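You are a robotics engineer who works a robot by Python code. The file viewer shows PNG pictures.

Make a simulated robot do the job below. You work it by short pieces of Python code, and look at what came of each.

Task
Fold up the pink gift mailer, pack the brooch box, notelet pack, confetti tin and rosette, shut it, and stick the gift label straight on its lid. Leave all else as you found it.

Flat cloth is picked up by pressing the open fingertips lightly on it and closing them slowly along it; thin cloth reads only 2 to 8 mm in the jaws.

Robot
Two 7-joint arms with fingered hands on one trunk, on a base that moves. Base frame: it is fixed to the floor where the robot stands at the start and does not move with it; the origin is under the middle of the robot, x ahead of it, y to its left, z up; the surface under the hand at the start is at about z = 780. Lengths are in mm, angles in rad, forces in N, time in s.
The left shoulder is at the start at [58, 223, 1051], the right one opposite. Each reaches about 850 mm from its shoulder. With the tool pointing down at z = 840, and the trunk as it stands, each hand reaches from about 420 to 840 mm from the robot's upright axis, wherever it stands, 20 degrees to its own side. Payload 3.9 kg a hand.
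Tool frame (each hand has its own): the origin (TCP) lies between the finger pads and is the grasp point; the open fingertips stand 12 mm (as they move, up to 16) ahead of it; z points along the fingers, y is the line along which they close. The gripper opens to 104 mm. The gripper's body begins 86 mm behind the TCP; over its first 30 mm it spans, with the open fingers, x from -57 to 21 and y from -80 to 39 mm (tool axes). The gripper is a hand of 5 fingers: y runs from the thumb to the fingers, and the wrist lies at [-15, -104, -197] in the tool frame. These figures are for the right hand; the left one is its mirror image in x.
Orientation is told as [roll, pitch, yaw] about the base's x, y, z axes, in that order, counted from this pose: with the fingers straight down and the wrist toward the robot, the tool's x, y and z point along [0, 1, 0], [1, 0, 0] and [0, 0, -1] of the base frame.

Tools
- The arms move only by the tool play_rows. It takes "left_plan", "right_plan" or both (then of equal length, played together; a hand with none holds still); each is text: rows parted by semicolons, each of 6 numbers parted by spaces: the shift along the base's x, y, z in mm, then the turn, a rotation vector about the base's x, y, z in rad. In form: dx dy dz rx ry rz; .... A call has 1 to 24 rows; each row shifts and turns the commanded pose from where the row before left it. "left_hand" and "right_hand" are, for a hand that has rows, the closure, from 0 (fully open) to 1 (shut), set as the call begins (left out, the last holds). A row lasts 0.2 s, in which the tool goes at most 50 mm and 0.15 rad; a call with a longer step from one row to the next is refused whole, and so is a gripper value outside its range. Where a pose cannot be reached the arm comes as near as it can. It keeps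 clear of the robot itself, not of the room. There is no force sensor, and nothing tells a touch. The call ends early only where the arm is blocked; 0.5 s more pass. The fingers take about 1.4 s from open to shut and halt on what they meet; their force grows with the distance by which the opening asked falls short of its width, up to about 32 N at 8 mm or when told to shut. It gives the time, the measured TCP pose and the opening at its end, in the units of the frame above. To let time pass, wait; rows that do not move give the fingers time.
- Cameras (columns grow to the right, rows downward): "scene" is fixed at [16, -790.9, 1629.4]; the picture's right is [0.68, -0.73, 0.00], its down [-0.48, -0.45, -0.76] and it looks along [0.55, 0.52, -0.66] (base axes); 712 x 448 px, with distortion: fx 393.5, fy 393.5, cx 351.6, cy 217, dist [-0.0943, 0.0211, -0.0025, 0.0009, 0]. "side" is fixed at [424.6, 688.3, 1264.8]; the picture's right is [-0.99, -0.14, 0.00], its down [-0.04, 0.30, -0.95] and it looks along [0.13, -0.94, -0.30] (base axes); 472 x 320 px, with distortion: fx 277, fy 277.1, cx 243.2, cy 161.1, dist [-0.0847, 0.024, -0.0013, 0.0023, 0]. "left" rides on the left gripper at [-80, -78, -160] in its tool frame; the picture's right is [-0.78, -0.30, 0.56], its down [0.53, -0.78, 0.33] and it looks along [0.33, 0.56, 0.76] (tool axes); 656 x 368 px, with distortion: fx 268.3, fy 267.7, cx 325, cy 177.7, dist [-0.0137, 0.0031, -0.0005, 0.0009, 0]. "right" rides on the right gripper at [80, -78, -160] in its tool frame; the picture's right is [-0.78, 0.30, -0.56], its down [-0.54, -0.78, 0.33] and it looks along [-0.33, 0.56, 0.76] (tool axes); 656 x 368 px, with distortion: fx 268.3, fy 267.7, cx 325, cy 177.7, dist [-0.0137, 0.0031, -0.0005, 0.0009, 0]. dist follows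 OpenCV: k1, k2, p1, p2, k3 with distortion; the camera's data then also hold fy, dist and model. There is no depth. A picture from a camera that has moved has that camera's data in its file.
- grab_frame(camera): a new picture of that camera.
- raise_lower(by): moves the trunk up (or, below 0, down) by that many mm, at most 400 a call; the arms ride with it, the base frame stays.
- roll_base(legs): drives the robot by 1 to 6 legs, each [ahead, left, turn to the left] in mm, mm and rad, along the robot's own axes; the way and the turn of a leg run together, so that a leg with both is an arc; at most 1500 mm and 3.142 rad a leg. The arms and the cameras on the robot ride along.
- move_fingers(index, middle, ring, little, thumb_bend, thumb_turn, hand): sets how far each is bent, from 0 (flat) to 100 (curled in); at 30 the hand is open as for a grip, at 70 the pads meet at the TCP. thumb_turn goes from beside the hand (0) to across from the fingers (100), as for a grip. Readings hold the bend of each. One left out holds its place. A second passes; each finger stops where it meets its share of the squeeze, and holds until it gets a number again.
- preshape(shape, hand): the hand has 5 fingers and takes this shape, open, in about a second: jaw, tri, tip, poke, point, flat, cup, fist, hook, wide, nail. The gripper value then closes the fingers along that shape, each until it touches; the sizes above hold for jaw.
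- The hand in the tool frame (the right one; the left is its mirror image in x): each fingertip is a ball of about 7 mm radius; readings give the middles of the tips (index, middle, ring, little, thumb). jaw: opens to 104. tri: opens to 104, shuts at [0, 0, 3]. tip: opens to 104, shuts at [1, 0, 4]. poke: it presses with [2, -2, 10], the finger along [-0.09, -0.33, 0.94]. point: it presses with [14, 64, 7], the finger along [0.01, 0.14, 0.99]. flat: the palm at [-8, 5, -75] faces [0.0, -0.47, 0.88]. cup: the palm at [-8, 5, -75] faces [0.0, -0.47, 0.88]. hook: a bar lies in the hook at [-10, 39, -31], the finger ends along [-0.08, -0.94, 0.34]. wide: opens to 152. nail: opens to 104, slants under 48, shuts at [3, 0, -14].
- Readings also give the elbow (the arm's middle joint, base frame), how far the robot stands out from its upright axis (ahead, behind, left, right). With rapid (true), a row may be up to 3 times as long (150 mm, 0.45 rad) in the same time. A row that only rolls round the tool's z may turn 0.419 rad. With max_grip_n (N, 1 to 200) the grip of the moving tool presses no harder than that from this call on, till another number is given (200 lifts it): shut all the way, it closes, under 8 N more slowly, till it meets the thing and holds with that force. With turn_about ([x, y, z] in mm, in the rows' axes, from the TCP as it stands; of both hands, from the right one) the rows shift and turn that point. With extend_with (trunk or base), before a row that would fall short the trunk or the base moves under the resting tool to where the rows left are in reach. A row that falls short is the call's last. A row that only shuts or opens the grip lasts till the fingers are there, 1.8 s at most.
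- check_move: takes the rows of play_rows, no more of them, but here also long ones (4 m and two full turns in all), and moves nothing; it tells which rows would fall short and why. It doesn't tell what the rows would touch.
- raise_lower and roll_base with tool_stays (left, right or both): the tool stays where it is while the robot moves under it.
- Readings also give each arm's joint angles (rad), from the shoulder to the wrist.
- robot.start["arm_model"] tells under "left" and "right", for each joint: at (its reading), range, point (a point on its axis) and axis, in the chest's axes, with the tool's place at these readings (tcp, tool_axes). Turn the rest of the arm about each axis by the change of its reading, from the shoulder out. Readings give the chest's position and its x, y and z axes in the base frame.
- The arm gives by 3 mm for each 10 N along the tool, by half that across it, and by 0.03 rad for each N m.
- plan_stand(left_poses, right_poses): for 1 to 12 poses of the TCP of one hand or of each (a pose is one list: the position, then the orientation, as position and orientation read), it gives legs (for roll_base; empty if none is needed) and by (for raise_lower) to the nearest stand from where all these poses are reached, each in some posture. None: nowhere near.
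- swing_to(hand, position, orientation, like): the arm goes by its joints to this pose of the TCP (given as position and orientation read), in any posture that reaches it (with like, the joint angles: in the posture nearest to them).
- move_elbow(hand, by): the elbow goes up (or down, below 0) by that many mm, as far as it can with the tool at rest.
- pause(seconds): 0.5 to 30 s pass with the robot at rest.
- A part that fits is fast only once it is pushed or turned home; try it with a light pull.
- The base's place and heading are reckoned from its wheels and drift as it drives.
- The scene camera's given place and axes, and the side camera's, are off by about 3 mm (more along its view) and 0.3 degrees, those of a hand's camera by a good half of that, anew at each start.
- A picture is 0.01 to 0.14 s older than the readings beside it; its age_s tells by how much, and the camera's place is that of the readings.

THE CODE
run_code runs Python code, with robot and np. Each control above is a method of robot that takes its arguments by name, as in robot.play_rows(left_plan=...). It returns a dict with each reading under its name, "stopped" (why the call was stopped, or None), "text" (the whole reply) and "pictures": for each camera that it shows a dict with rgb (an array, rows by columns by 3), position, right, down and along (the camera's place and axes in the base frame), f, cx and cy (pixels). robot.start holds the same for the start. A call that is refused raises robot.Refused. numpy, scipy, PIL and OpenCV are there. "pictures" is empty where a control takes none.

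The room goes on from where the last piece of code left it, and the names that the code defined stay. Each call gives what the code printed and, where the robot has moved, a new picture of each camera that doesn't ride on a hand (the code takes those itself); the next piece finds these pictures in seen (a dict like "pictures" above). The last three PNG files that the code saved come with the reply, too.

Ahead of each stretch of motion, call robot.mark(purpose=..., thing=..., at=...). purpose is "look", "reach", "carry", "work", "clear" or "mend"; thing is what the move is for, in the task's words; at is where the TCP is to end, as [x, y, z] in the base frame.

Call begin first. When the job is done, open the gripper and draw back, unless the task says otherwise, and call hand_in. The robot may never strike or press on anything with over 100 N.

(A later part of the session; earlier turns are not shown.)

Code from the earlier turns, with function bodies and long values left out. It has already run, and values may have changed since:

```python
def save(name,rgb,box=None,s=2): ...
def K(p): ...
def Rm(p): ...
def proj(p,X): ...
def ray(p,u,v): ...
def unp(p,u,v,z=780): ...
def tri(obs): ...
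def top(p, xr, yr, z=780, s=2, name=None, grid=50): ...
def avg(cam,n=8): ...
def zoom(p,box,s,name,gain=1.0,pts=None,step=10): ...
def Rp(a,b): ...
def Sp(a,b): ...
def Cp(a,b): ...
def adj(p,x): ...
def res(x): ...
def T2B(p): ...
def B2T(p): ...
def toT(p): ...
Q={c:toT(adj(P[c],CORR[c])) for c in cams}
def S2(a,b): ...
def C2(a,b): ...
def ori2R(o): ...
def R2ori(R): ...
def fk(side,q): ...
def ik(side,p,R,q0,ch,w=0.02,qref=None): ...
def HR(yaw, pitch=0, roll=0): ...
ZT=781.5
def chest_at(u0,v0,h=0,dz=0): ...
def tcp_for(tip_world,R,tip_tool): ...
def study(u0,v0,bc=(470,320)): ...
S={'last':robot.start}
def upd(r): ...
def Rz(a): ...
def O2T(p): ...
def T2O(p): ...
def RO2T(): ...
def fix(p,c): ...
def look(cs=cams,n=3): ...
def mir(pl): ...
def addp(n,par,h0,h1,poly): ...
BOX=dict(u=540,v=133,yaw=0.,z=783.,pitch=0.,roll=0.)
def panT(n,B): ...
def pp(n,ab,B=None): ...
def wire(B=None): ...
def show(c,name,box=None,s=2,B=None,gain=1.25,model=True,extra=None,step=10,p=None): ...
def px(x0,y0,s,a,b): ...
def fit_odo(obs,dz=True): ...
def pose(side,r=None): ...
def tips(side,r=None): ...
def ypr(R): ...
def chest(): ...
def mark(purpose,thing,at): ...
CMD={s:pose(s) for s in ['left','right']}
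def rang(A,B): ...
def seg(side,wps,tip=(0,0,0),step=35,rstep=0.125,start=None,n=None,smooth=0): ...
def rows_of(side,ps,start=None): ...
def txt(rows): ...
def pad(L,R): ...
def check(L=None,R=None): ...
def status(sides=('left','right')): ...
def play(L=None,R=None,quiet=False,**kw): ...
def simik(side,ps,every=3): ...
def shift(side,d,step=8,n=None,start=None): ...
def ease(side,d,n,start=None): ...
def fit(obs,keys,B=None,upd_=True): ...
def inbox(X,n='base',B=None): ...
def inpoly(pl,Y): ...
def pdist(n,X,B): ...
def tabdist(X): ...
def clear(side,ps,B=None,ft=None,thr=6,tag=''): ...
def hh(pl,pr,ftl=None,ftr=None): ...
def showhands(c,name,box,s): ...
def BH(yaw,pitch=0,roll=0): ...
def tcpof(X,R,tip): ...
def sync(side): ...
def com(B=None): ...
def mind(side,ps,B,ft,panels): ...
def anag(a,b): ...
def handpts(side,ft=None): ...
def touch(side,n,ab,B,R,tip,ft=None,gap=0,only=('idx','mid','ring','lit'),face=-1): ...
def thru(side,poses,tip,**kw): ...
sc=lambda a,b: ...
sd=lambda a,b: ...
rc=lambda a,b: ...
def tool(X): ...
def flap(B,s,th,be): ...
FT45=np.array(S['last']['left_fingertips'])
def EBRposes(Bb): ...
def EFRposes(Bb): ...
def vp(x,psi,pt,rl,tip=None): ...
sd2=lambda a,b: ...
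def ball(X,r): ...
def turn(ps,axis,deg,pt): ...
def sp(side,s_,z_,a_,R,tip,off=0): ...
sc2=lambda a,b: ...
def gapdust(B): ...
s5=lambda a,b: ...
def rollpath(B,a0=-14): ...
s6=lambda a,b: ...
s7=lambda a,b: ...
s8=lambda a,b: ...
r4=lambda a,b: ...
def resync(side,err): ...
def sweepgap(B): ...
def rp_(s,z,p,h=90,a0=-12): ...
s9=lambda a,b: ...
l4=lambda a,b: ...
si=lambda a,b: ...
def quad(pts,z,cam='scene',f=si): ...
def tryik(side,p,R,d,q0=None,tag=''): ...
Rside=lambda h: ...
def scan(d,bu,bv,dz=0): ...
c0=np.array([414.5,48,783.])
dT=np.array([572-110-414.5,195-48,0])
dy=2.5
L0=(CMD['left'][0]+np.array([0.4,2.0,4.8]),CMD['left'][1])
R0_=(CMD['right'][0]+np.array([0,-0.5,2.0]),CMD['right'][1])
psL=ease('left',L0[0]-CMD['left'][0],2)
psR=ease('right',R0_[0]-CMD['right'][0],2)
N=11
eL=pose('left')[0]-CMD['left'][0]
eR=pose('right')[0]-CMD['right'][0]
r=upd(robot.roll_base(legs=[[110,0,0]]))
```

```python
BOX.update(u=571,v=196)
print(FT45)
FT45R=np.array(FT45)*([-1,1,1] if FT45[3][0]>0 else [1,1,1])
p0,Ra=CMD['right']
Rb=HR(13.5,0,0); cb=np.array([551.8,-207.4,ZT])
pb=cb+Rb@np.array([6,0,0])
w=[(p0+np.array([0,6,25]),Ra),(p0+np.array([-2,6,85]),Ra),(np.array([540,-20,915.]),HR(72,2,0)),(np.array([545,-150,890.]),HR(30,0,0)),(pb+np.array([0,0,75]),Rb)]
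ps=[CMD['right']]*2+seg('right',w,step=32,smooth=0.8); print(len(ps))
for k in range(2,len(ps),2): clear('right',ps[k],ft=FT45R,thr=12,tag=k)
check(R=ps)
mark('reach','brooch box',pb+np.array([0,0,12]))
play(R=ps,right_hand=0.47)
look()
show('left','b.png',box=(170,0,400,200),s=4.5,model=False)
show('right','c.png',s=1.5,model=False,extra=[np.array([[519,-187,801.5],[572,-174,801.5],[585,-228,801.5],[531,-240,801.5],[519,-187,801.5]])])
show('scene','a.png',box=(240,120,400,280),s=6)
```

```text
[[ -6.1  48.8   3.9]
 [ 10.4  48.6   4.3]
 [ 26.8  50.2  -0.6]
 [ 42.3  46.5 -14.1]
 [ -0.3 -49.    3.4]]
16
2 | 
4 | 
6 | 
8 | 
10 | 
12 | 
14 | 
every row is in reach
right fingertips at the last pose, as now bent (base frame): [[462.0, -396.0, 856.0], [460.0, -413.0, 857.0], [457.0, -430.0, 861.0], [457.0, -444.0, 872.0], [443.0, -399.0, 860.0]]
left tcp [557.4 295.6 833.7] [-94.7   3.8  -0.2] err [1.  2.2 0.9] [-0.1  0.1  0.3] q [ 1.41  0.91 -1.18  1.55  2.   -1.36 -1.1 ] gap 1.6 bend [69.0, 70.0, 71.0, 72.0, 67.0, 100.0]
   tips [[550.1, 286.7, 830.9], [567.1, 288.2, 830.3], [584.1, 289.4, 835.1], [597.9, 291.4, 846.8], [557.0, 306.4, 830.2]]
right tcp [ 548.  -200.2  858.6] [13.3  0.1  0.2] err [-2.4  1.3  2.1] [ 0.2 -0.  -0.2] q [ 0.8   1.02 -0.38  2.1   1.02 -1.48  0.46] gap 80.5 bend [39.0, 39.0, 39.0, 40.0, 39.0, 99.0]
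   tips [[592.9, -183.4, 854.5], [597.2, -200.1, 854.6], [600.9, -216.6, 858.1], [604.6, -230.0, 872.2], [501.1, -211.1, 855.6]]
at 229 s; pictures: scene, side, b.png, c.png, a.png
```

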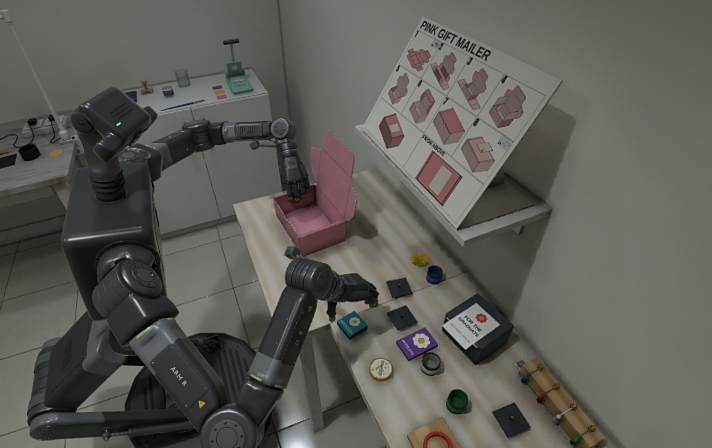

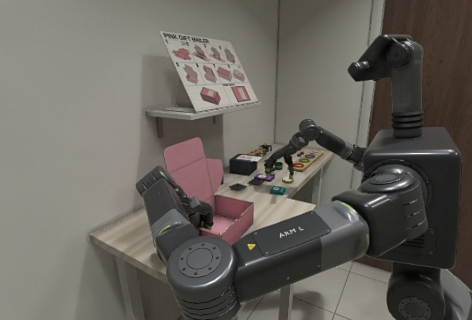

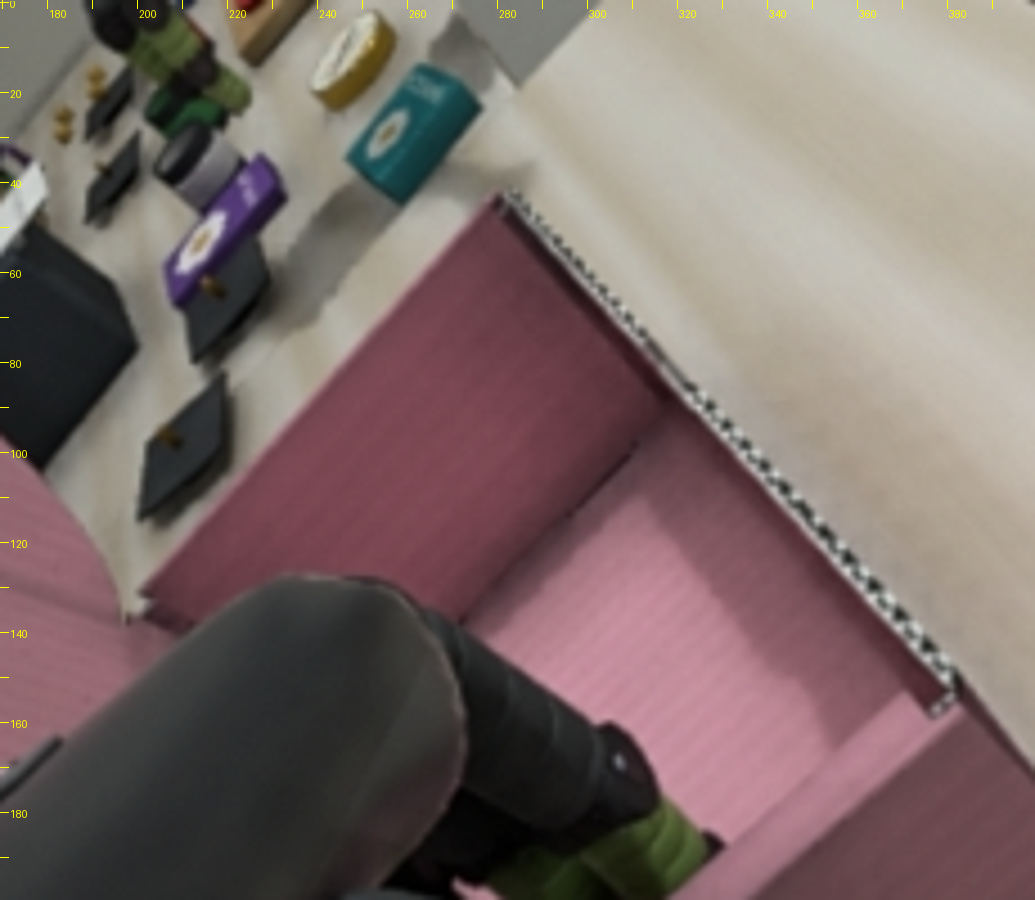

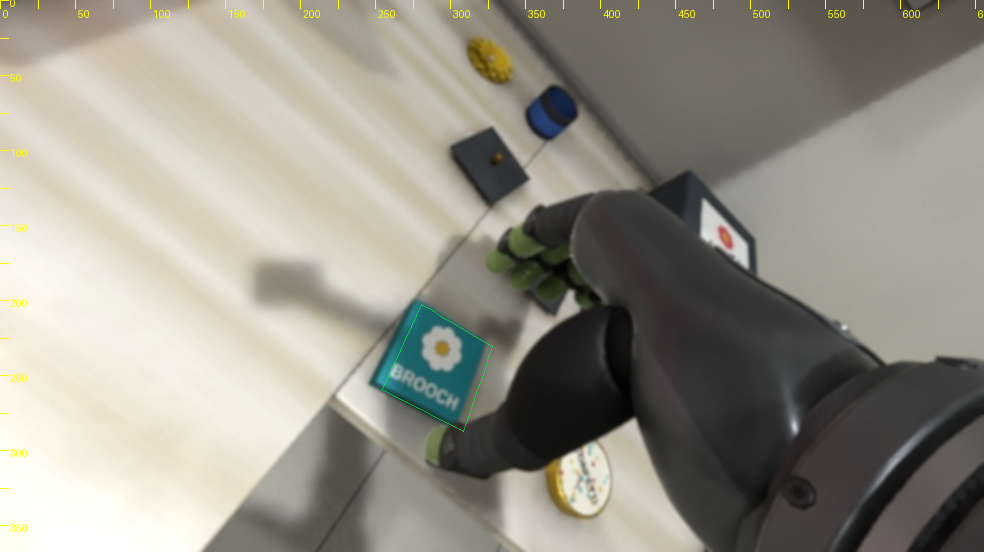

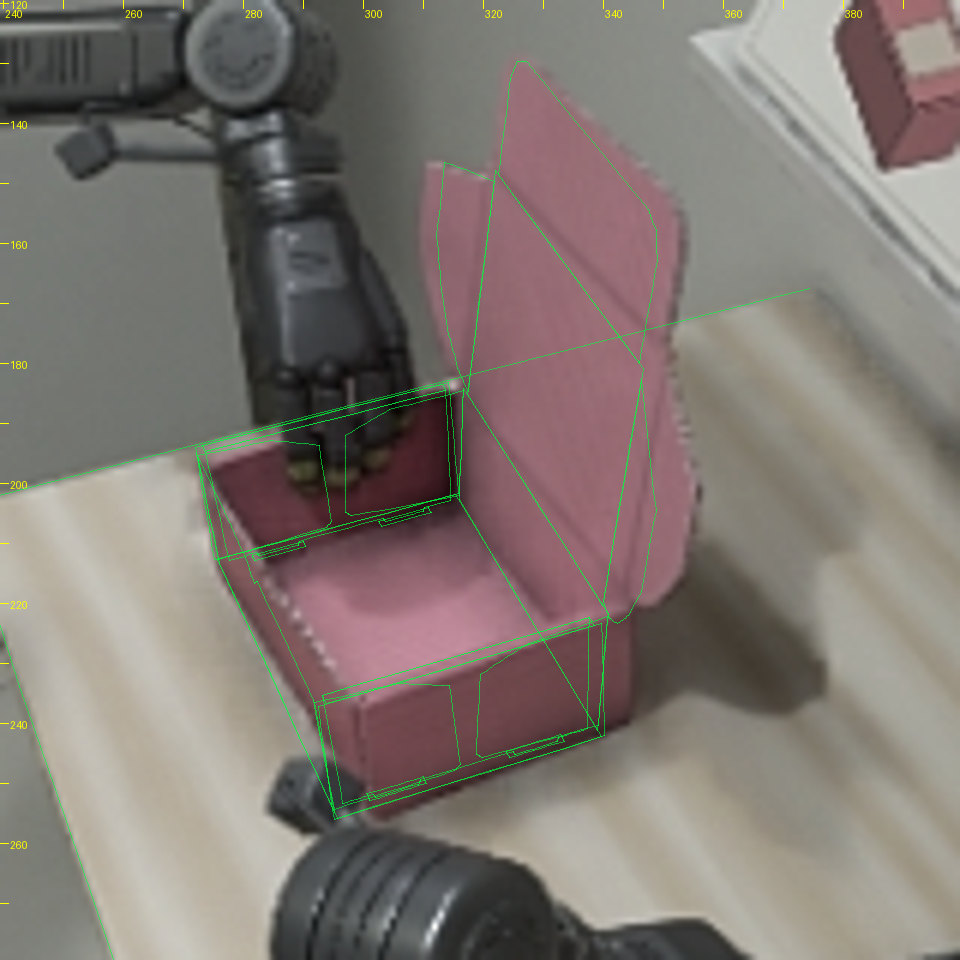

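```python
s10=lambda a,b:px(240,120,6,a,b)
obs=[('scene',s10(363,700),'outR',(-73,-187,-1.4)),('scene',s10(630,611),'outR',(73,-187,-1.4)),('scene',s10(631,722),'outR',(73,-109.5,-1.4)),('scene',s10(198,455),'outL',(-73,187,-1.4)),('scene',s10(427,162),'dustL',(257,166)),('left',l4(500,195),'inR',(-69,-193.5)),('left',l4(137,594),'inR',(69,-193.5))]
fit(obs,['u','v','yaw'])
show('scene','a.png',box=(240,120,400,280),s=6)
show('right','c.png',box=(230,180,350,300),s=8,model=False)
show('side','b.png',box=(150,120,330,260),s=5.5)
```

```text
{'u': 577.6, 'v': 193.2, 'yaw': 4.8} res [-1.0, 1.7, -0.2, 0.2, -0.0, 0.4, -0.6, 0.3, 0.4, -0.2, -0.8, 2.3, 2.3, -0.0]
at 229 s; pictures: a.png, c.png, b.png
```

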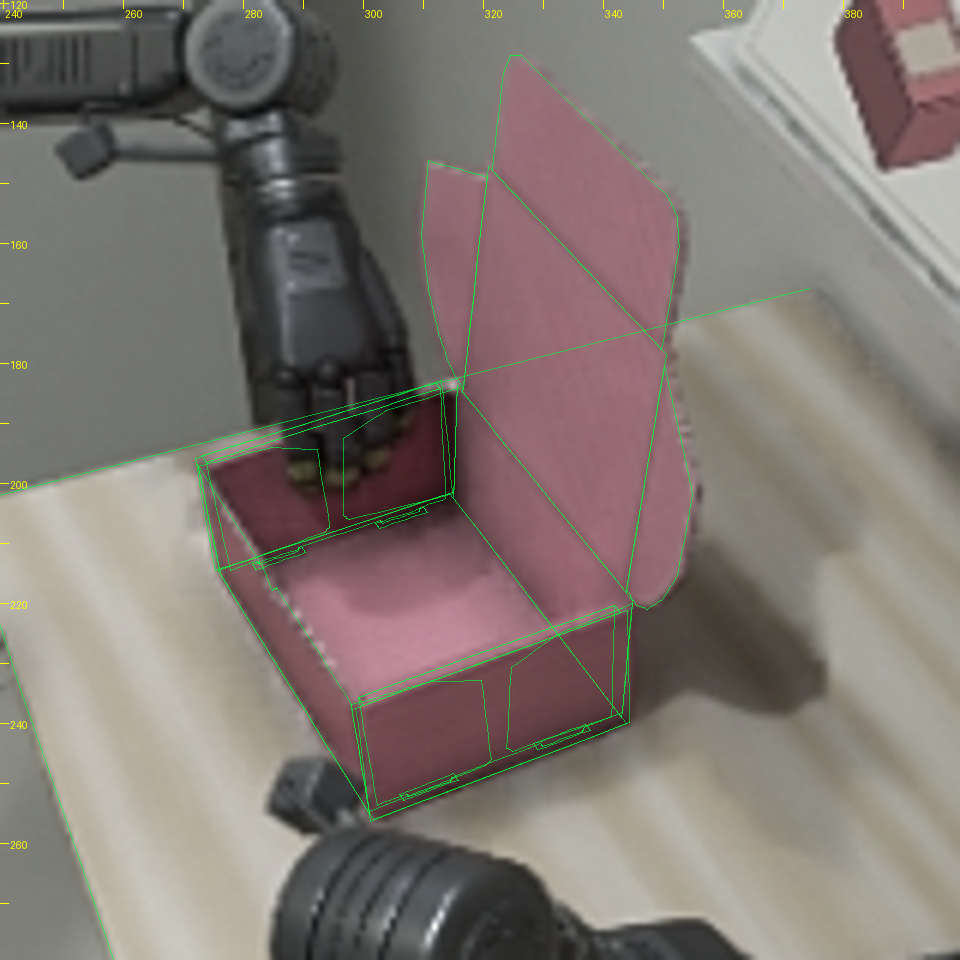

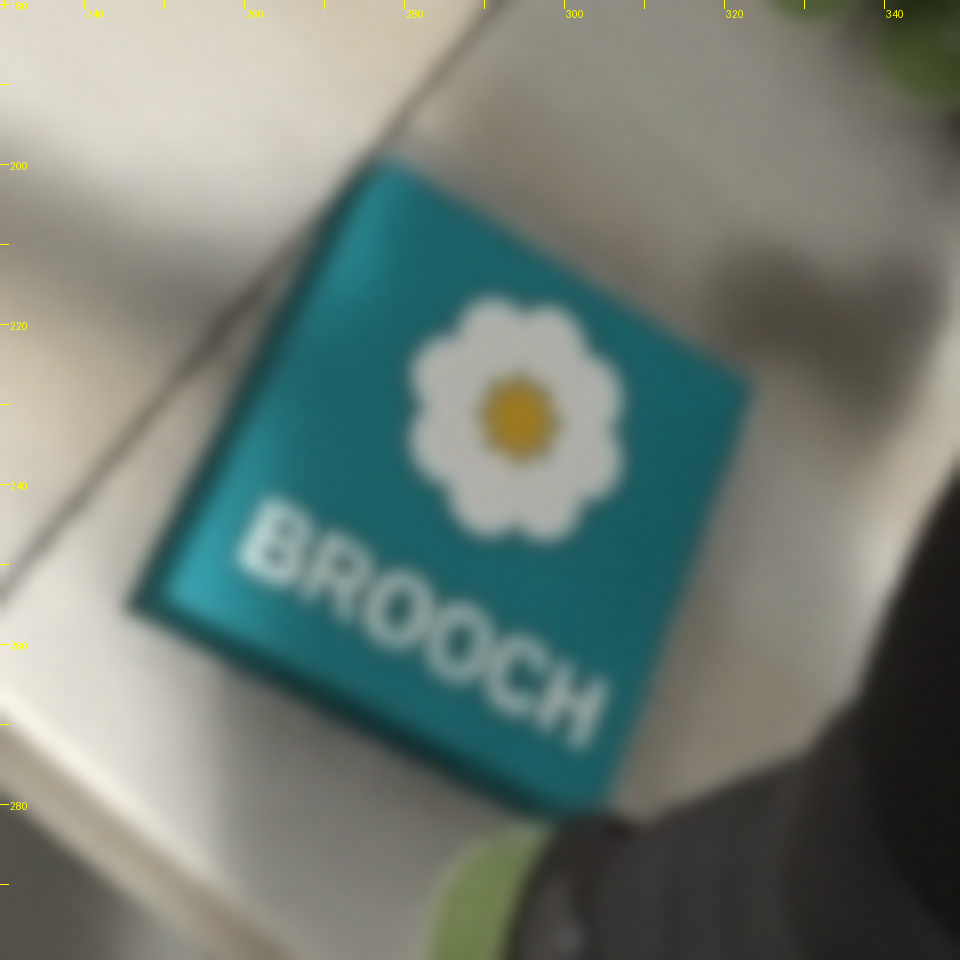

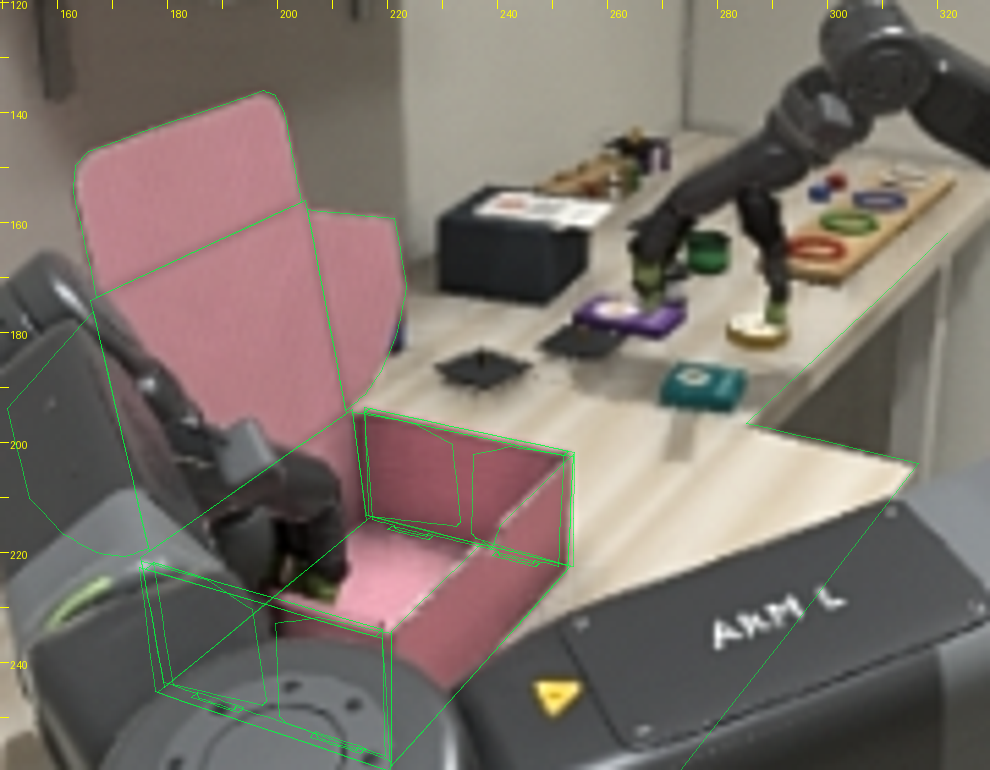

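```python
r8=lambda a,b:px(230,180,8,a,b); sd3=lambda a,b:px(150,120,5.5,a,b)
print(tri([(Q['scene'],*si(124,408)),(Q['right'],*r8(519,417)),(Q['side'],*sd3(695,381)),(Q['left'],*l4(385,133))]))
for z in (15,18,20):
    quad([(158,597),(388,152),(755,382),(600,822)],ZT+z,'right',r8); quad([(35,408),(121,353),(189,425),(99,484)],ZT+z)
print(unp(Q['right'],*r8(125,607),ZT), unp(Q['side'],*sd3(727,412),ZT),unp(Q['side'],*sd3(662,405),ZT))
print(tri([(Q['scene'],*si(451,95)),(Q['right'],*rc(490,59))]))
```

```text
(array([ 561.88314939, -201.7418369 ,  794.63589426]), [array([0.2, 0.2]), array([-1.7,  0.6]), array([-0.1, -0.7]), array([0.6, 0.7])])
centre [ 554.5 -203.5  796.5] sides [56.1, 54.9, 55.5, 55.8] dirs [11.7, -77.6, -167.3, 103.0]
[[521.0, -182.0], [576.0, -171.0], [588.0, -224.0], [534.0, -237.0]]
centre [ 553.2 -204.3  796.5] sides [54.8, 55.2, 56.1, 54.5] dirs [13.9, -76.3, -166.8, 102.4]
[[520.0, -184.0], [574.0, -171.0], [587.0, -225.0], [532.0, -237.0]]
centre [ 553.2 -202.7  799.5] sides [55.3, 54.1, 54.7, 55.1] dirs [11.7, -77.6, -167.3, 103.0]
[[520.0, -182.0], [574.0, -170.0], [586.0, -223.0], [533.0, -235.0]]
centre [ 552.3 -206.2  799.5] sides [54.6, 55.0, 55.9, 54.3] dirs [13.9, -76.3, -166.8, 102.4]
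[[520.0, -186.0], [573.0, -173.0], [586.0, -226.0], [531.0, -239.0]]
centre [ 552.3 -202.1  801.5] sides [54.8, 53.6, 54.2, 54.6] dirs [11.7, -77.6, -167.3, 103.0]
[[520.0, -181.0], [573.0, -170.0], [585.0, -222.0], [532.0, -234.0]]
centre [ 551.8 -207.4  801.5] sides [54.5, 54.9, 55.7, 54.2] dirs [13.9, -76.3, -166.8, 102.4]
[[519.0, -187.0], [572.0, -174.0], [585.0, -228.0], [531.0, -240.0]]
[ 522.37929912 -183.03265891  781.5       ] [ 525.53047814 -182.14764722  781.5       ] [ 573.29624403 -168.71119674  781.5       ]
(array([831.98038951, -73.19903072, 782.8700615 ]), [array([ 0., -0.]), array([-0. ,  0.1])])
at 229 s; pictures: none, as the robot has not moved
```

```python
def FTg(gap,side='right'):
    f=FT45R.copy(); h=gap/2+7.3; f[:3,1]+=h-48.8; f[3,1]+=h-48.8; f[4,1]=-h-0.3
    return f if side=='right' else f*[-1,1,1]
offR=np.array([-2.2,1.5,2.1])
for a_,b_,h in [(6,40,0),(10,40,0),(10,40,10)]:
    pl_=(pp('base',(a_,b_,1.4+13)),BH(h))
    clear('right',pl_,ft=FTg(68),thr=14,tag=(a_,b_,h)); print(hh(pose('left'),pl_,ftr=FTg(68)), hh(pose('left'),(pl_[0]+[0,0,40],pl_[1]),ftr=FTg(68)))
Rb=HR(12.5); gb=np.array([554,-204,ZT+13])+Rb@np.array([6,0,0])
p0=CMD['right'][0]; t=gb-offR
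ps=seg('right',[(np.array([t[0],t[1],t[2]+25]),Rb)],step=22)+[(t+[0,0,10],Rb),(t+[0,0,3],Rb),(t,Rb)]
mark('reach','brooch box',gb)
play(R=ps,quiet=True)
play(R=[CMD['right']],right_hand=1.0,max_grip_n=12)
print(S['last']['right_fingertips'])
look(['right']); show('right','c.png',s=1.5,model=False)
```

```text
(6, 40, 0) | base:thumbTIP 2i; front:thumbB 12i; back:midP -4i; TABLE:thumbTIP 5
ringP-palm -3 palm-idxP 6
(10, 40, 0) | base:thumbTIP 2i; back:midP -8i; TABLE:thumbTIP 5
ringP-palm -4 idxP-thumbB 6
(10, 40, 10) | base:thumbTIP 2i; back:midP -9i; lid:ringP 13i; TABLE:thumbTIP 5
ringP-palm -4 palm-idxP 2
left tcp [557.4 295.7 833.6] [-94.7   3.8  -0.2] err [1.  2.4 0.8] [-0.1  0.1  0.3] q [ 1.41  0.91 -1.18  1.55  2.   -1.36 -1.1 ] gap 2.2 bend [70.0, 70.0, 71.0, 72.0, 67.0, 100.0]
   tips [[551.7, 287.1, 829.9], [567.2, 287.5, 830.0], [584.1, 289.5, 835.0], [598.9, 291.3, 847.1], [558.3, 305.4, 831.8]]
right tcp [ 552.9 -199.1  795.8] [12.3 -0.   0.2] err [-2.   0.6  3.4] [ 0.2  0.  -0.2] q [ 0.66  1.   -0.42  2.07  0.9  -1.34  0.46] gap 47.6 bend [53.0, 53.0, 54.0, 58.0, 49.0, 100.0]
   tips [[580.5, -186.4, 791.1], [583.6, -204.2, 792.0], [587.3, -219.5, 795.7], [588.2, -234.6, 808.1], [516.9, -205.4, 792.4]]
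[[6.5, 29.7, 4.7], [-11.6, 28.9, 3.8], [-27.3, 29.3, 0.0], [-42.2, 27.0, -12.4], [1.4, -36.5, 3.4]]
at 232 s; pictures: scene, side, c.png
```

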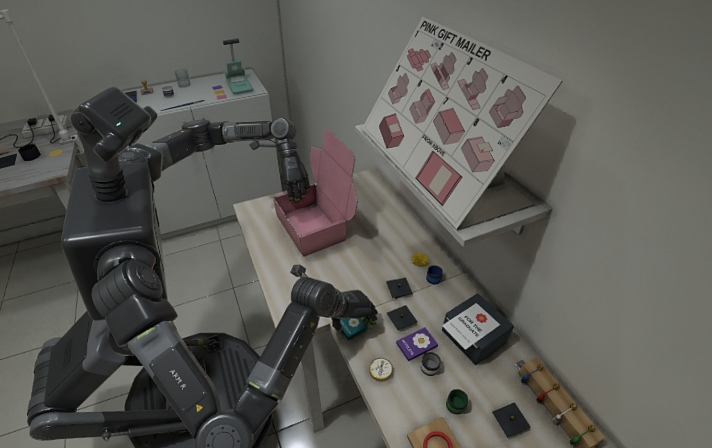

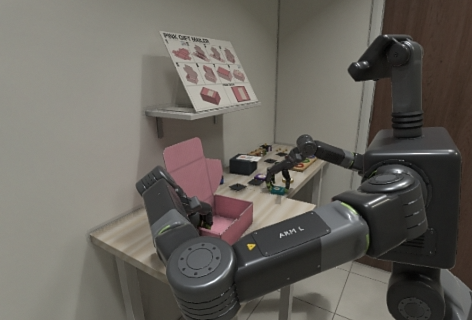

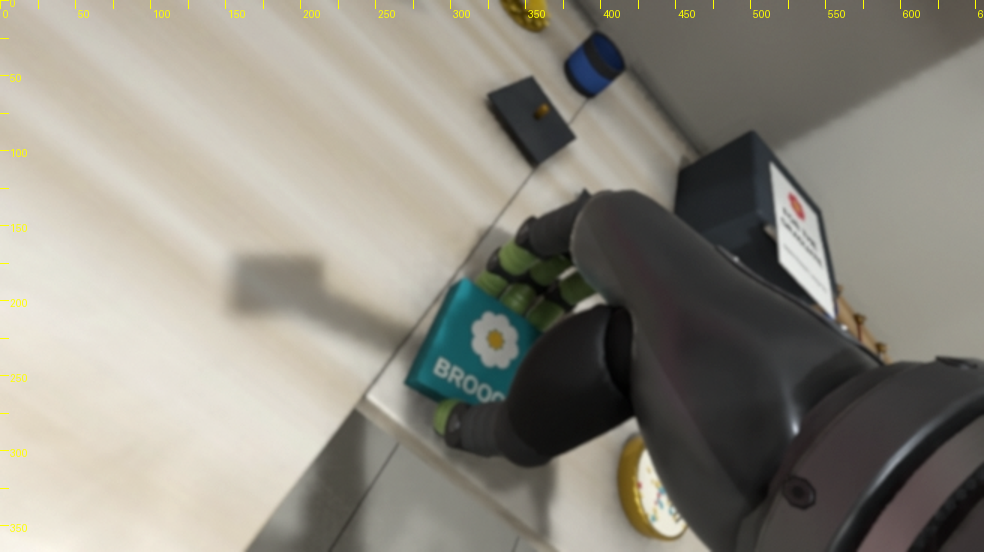

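```python
def place_path(tgt,Rp,via,lift=112,step=36):
    p0,Ra=CMD['right']; t=tgt-offR; zc=ZT+lift
    up=np.array([t[0],t[1],zc-8])
    w=[(p0+[0,0,30],Ra)]+[(np.array([v[0],v[1],v[2] if len(v)>2 else zc]),R) for v,R in via]+[(up,Rp),(t+[0,0,40],Rp)]
    ps=[(p0+[0,0,6],Ra)]; ps+=seg('right',w,start=ps[0],step=step,smooth=0.7)
    return ps+[(t+[0,0,22],Rp),(t+[0,0,9],Rp),(t+[0,0,2],Rp),(t,Rp)]
Rp=BH(0); tgt=pp('base',(-1,31,1.4+14.3+0.5))
via=[((548,-130,ZT+98),HR(11)),(pp('base',(-24,-110,0))[:2],HR(7)),(pp('base',(-10,-5,0))[:2],Rp)]
ps=place_path(tgt,Rp,via); print(len(ps))
for k,p in enumerate(ps):
    if k>3: clear('right',(p[0]+offR,p[1]),thr=12,tag='%d %s %s'%(k,inbox(p[0]+offR).round(0),hh(pose('left'),(p[0]+offR,p[1]))))
clear('right',(tgt,Rp),ft=FTg(62),thr=12); print(hh(pose('left'),(tgt,Rp),ftr=FTg(62)))
check(R=ps)
```

```text
20
4 [ -55. -294.  100.] idxP-cam 324 | 
5 [ -50. -260.  102.] idxP-cam 294 | 
6 [ -44. -226.  105.] ringP-idxP 262 | 
7 [ -39. -192.  107.] ringP-idxD 230 | 
8 [ -34. -158.  109.] ringP-idxD 198 | 
9 [ -29. -124.  111.] ringP-idxD 165 | 
10 [-24. -90. 113.] ringP-idxTIP 132 | 
11 [-19. -56. 113.] ringP-idxTIP 99 | 
12 [-14. -22. 112.] ringP-idxTIP 67 | 
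13 [ -7.  11. 108.] ringP-idxTIP 37 | 
14 [-2. 29. 89.] ringP-idxTIP 17 | 
15 [-1. 31. 56.] palm-idxP 16 | 
16 [-1. 31. 38.] ringP-palm 10 | front:thumbB 8i; back:midP 10i
17 [-1. 31. 25.] ringP-palm 5 | front:thumbB 8i; back:midP 9i
18 [-1. 31. 18.] ringP-palm 2 | base:idxTIP 6i; front:thumbB 8i; back:midP 8i; TABLE:idxTIP 8
19 [-1. 31. 16.] ringP-palm 1 | base:idxTIP 4i; front:thumbB 7i; back:midP 8i; TABLE:idxTIP 6
 | base:thumbTIP 4i; front:thumbB 6i; back:midP 4i; TABLE:thumbTIP 7
ringP-palm 1
every row is in reach
right fingertips at the last pose, as now bent (base frame): [[653.0, -20.0, 796.0], [648.0, -36.0, 796.0], [643.0, -51.0, 800.0], [635.0, -65.0, 812.0], [590.0, -4.0, 797.0]]
at 232 s; pictures: scene, side
```

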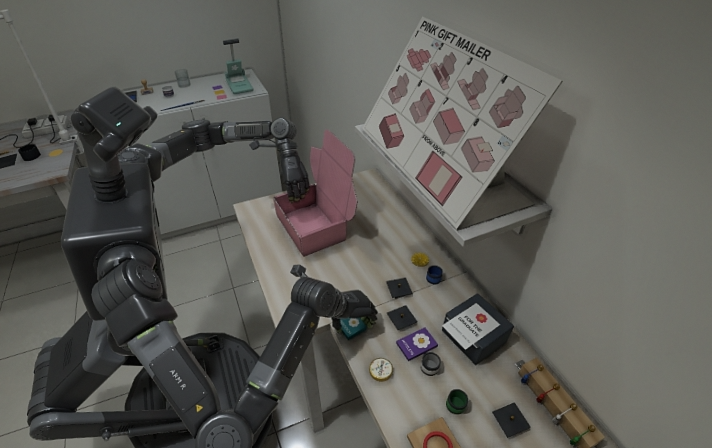

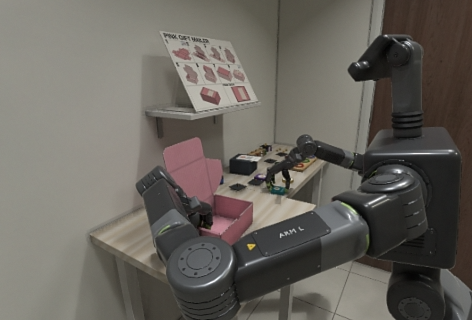

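```python
Rp=BH(0,0,7); tgt=pp('base',(-1,33,1.4+14.3+2.2))
via=[((548,-130,ZT+98),HR(11)),(pp('base',(-24,-110,0))[:2],HR(7,0,2)),(pp('base',(-10,-5,0))[:2],Rp)]
ps=place_path(tgt,Rp,via)
for k in (-5,-4,-3,-1):
    p=ps[k]; clear('right',(p[0]+offR,p[1]),thr=12,tag='%d %s %s'%(k,inbox(p[0]+offR).round(0),hh(pose('left'),(p[0]+offR,p[1]))))
mark('carry','brooch box',tgt)
play(R=ps)
print(inbox(pose('right')[0]))
look()
show('scene','a.png',box=(240,120,400,280),s=6)
show('left','b.png',s=1.5,model=False)
show('right','c.png',s=1.5)
```

```text
-5 [-1. 33. 58.] ringP-idxD 18 | 
-4 [-1. 33. 40.] litP-idxP 16 | front:thumbB 8i; back:midP 10i
-3 [-1. 33. 27.] ringP-palm 12 | front:thumbB 8i; back:midP 9i
-1 [-1. 33. 18.] ringP-palm 8 | base:midTIP 5i; front:thumbB 8i; back:midP 8i; TABLE:midTIP 8
left tcp [556.4 295.4 833.9] [-94.8   4.   -0.1] err [-0.   2.   1.1] [-0.3  0.   0.2] q [ 1.41  0.91 -1.18  1.56  2.   -1.35 -1.09] gap 2.2 bend [70.0, 70.0, 71.0, 72.0, 67.0, 100.0]
   tips [[549.7, 286.1, 831.0], [566.1, 287.2, 830.4], [582.4, 288.8, 834.7], [597.8, 291.0, 847.5], [557.3, 305.0, 832.0]]
right tcp [575.1 225.  802.4] [ 4.7 -0.2  6.9] err [-0.9  0.5  3.6] [-0.1  0.2 -0.1] q [ 1.38  0.01 -1.34  1.56  0.59 -1.54  1.38] gap 47.6 bend [53.0, 53.0, 53.0, 58.0, 51.0, 100.0]
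   tips [[604.2, 234.4, 798.4], [606.5, 217.1, 797.0], [606.1, 200.0, 797.2], [605.6, 184.0, 809.6], [539.0, 222.2, 800.3]]
[ 0.21402761 31.92097343 19.40102481]
at 237 s; pictures: scene, side, a.png, b.png, c.png
```

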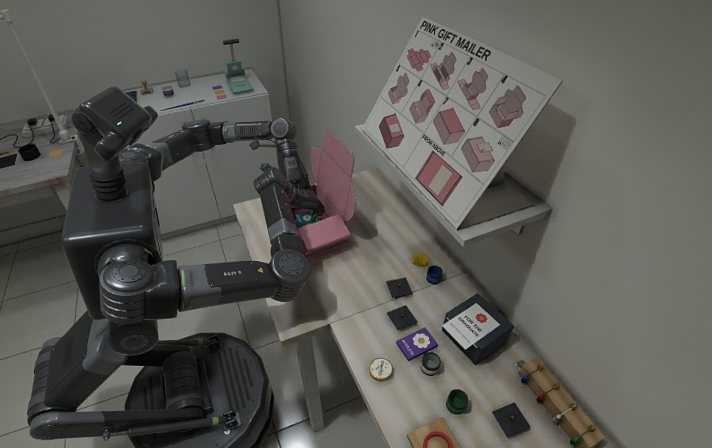

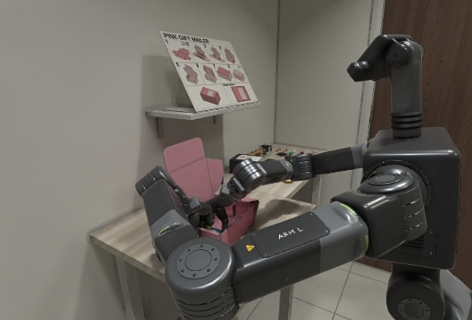

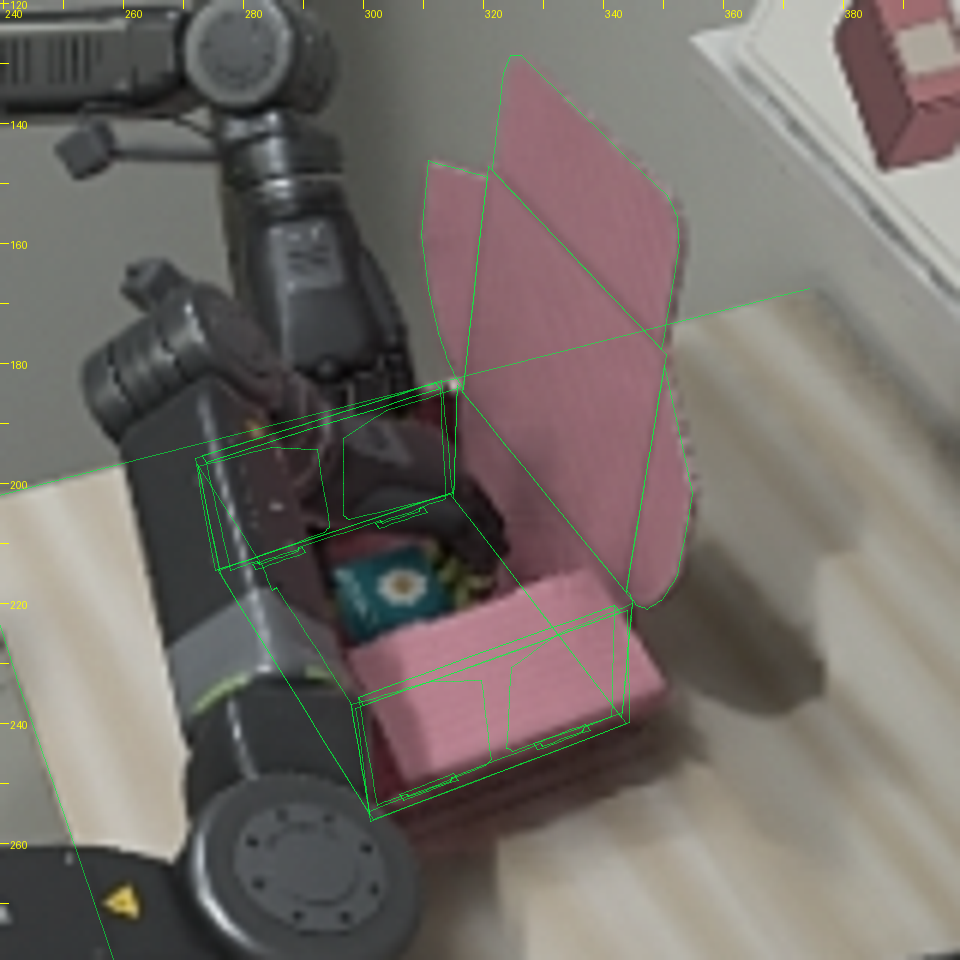

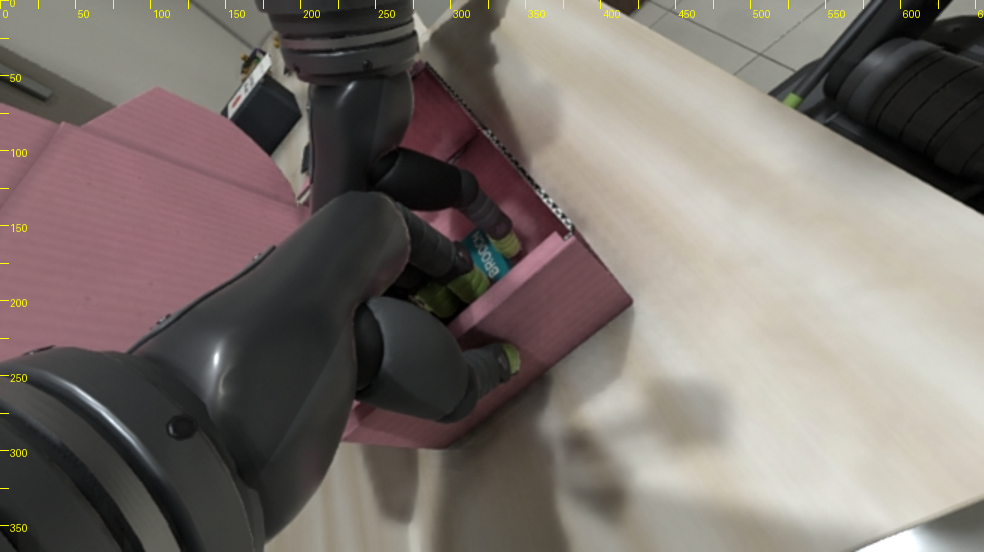

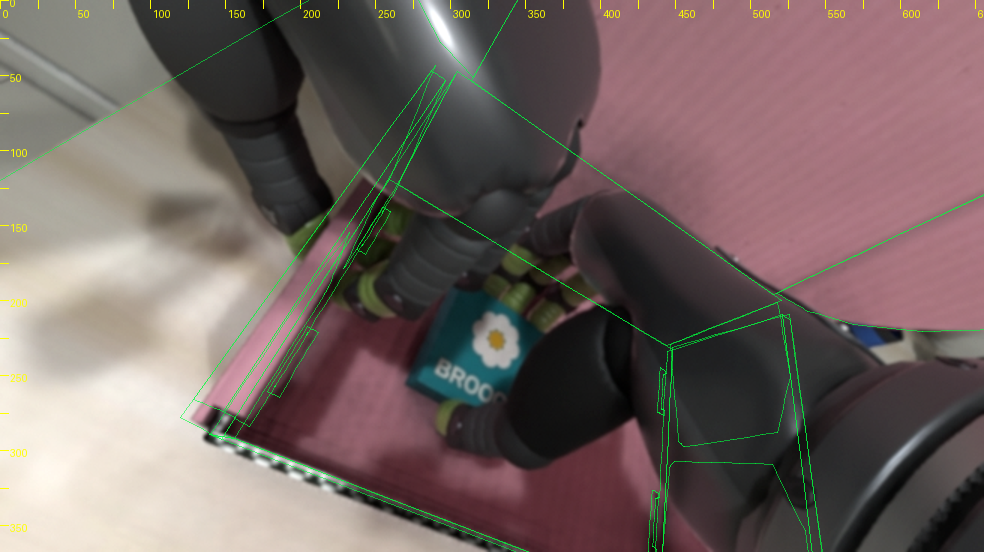

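```python
BOX.update(outR=55,spR=58,inR=58)
obs=[('scene',s10(668,686),'outR',(69,-190,-1.4)),('scene',s10(405,782),'outR',(-69,-190,-1.4)),('scene',s10(590,568),'inR',(66,-269,-1.4)),('scene',s10(346,655),'inR',(-66,-269,-1.4))]
fit(obs,['outR','inR'])
show('scene','a.png',box=(280,190,370,280),s=10)
show('side','b.png',box=(190,170,290,260),s=10)
show('left','c.png',box=(180,0,400,180),s=4.5,model=False,gain=1.8)
```

```text
{'outR': 55.4, 'inR': 57.6} res [-0.4, 0.2, 0.1, 0.5, -0.9, 0.1, -0.7, -0.2]
at 237 s; pictures: a.png, b.png, c.png
```

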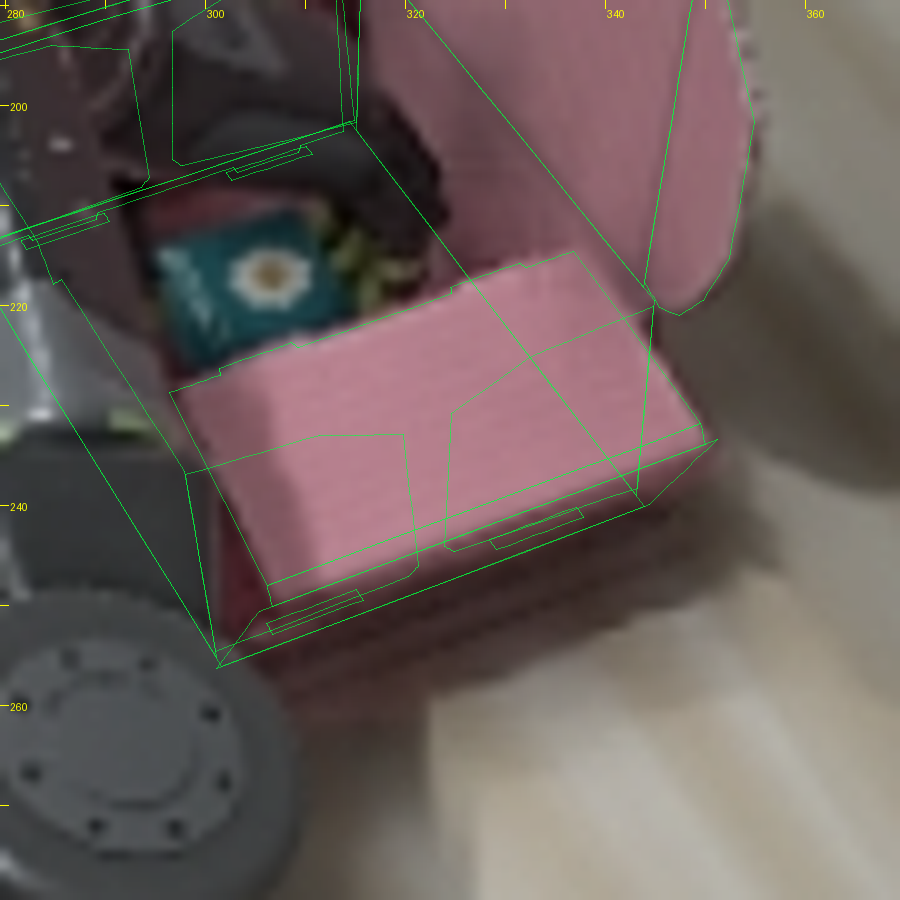

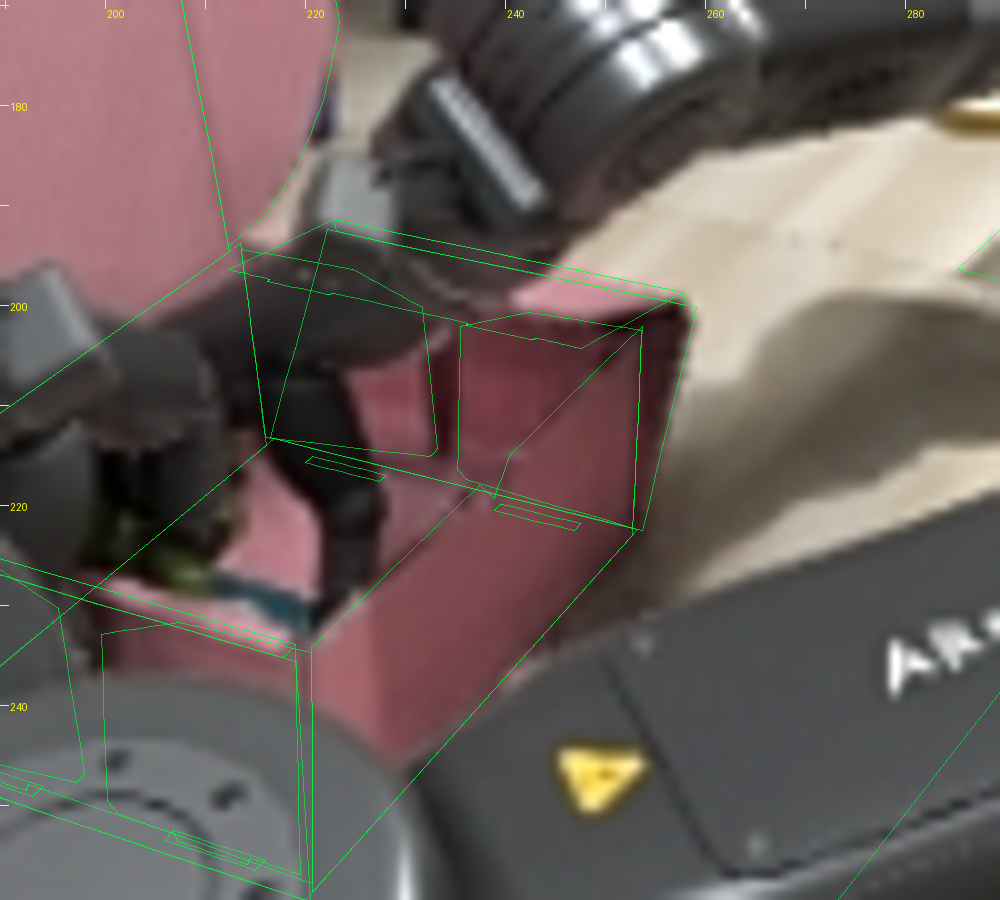

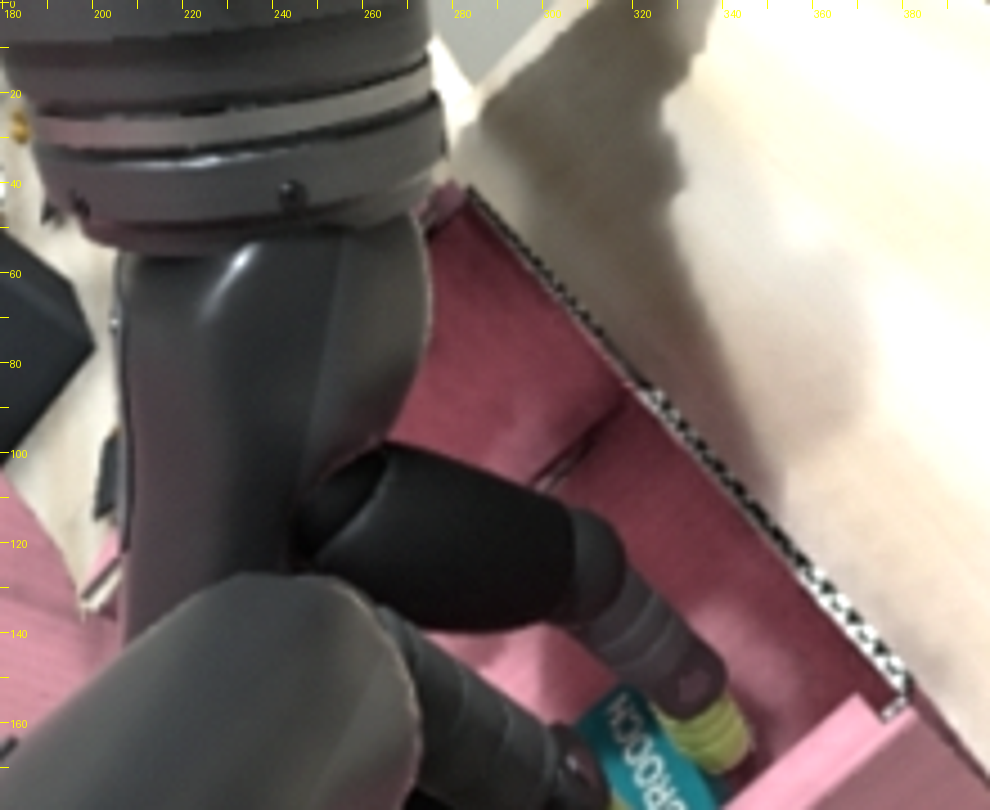

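```python
mark('clear','brooch box',pp('base',(-3,28,125)))
play(R=[CMD['right']],right_hand=0.57,quiet=True)
print(S['last']['right_fingertips'],S['last']['right_finger_gap'])
clear('right',pose('right'),thr=10)
look(['right','scene']); show('right','c.png',box=(220,130,420,330),s=4.5,model=False,gain=1.6)
F50=FTg(50); th50=F50[4]
def tp(s,z,p,a0=-20): return sp('right',s,z,a0,BH(90,p,0),th50)
for s,z,p,th in [(-66,50,40,55.4),(-52,46,40,55.4),(-44,46,40,58),(-30,46,38,70),(-11,46,34,88)]:
    clear('right',tp(s,z,p),flap(BOX,'R',th,115.6),ft=F50,thr=12,tag=(s,z,p))
clear('right',tp(-11,32,12),flap(BOX,'R',88,134),ft=F50,thr=12)
pe=sp('right',3.3,33,-20,BH(90,4,0),np.zeros(3))
clear('right',pe,flap(BOX,'R',88,155),ft=F50,thr=12); print(hh(pose('left'),tp(-11,32,12),ftr=F50))
```

```text
[[6.2, 40.0, 4.7], [-11.1, 38.5, 4.0], [-27.1, 39.4, -0.4], [-41.4, 42.3, -11.9], [-0.4, -41.8, 2.9]] 65.0
 | base:midTIP 6i; front:thumbB 6i; back:midP 3i; TABLE:midTIP 9
(-66, 50, 40) | inR:midTIP 9o
(-52, 46, 40) | earFR:idxTIP 8o; outR:thumbTIP 8o; spR:thumbTIP 11o; inR:midTIP 3o
(-44, 46, 40) | earFR:idxTIP 7i; outR:thumbTIP 4o; spR:thumbD 9o; inR:midTIP 2o
(-30, 46, 38) | outR:thumbTIP 4o; inR:midTIP 4o
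(-11, 46, 34) | earFR:thumbTIP 5o; outR:thumbTIP 1o; inR:midTIP 9o
 | earFR:thumbTIP 5o; outR:thumbTIP 1o; inR:midTIP -1o
 | inR:midTIP -1o
midP-midP 80
at 239 s; pictures: scene, side, c.png
```

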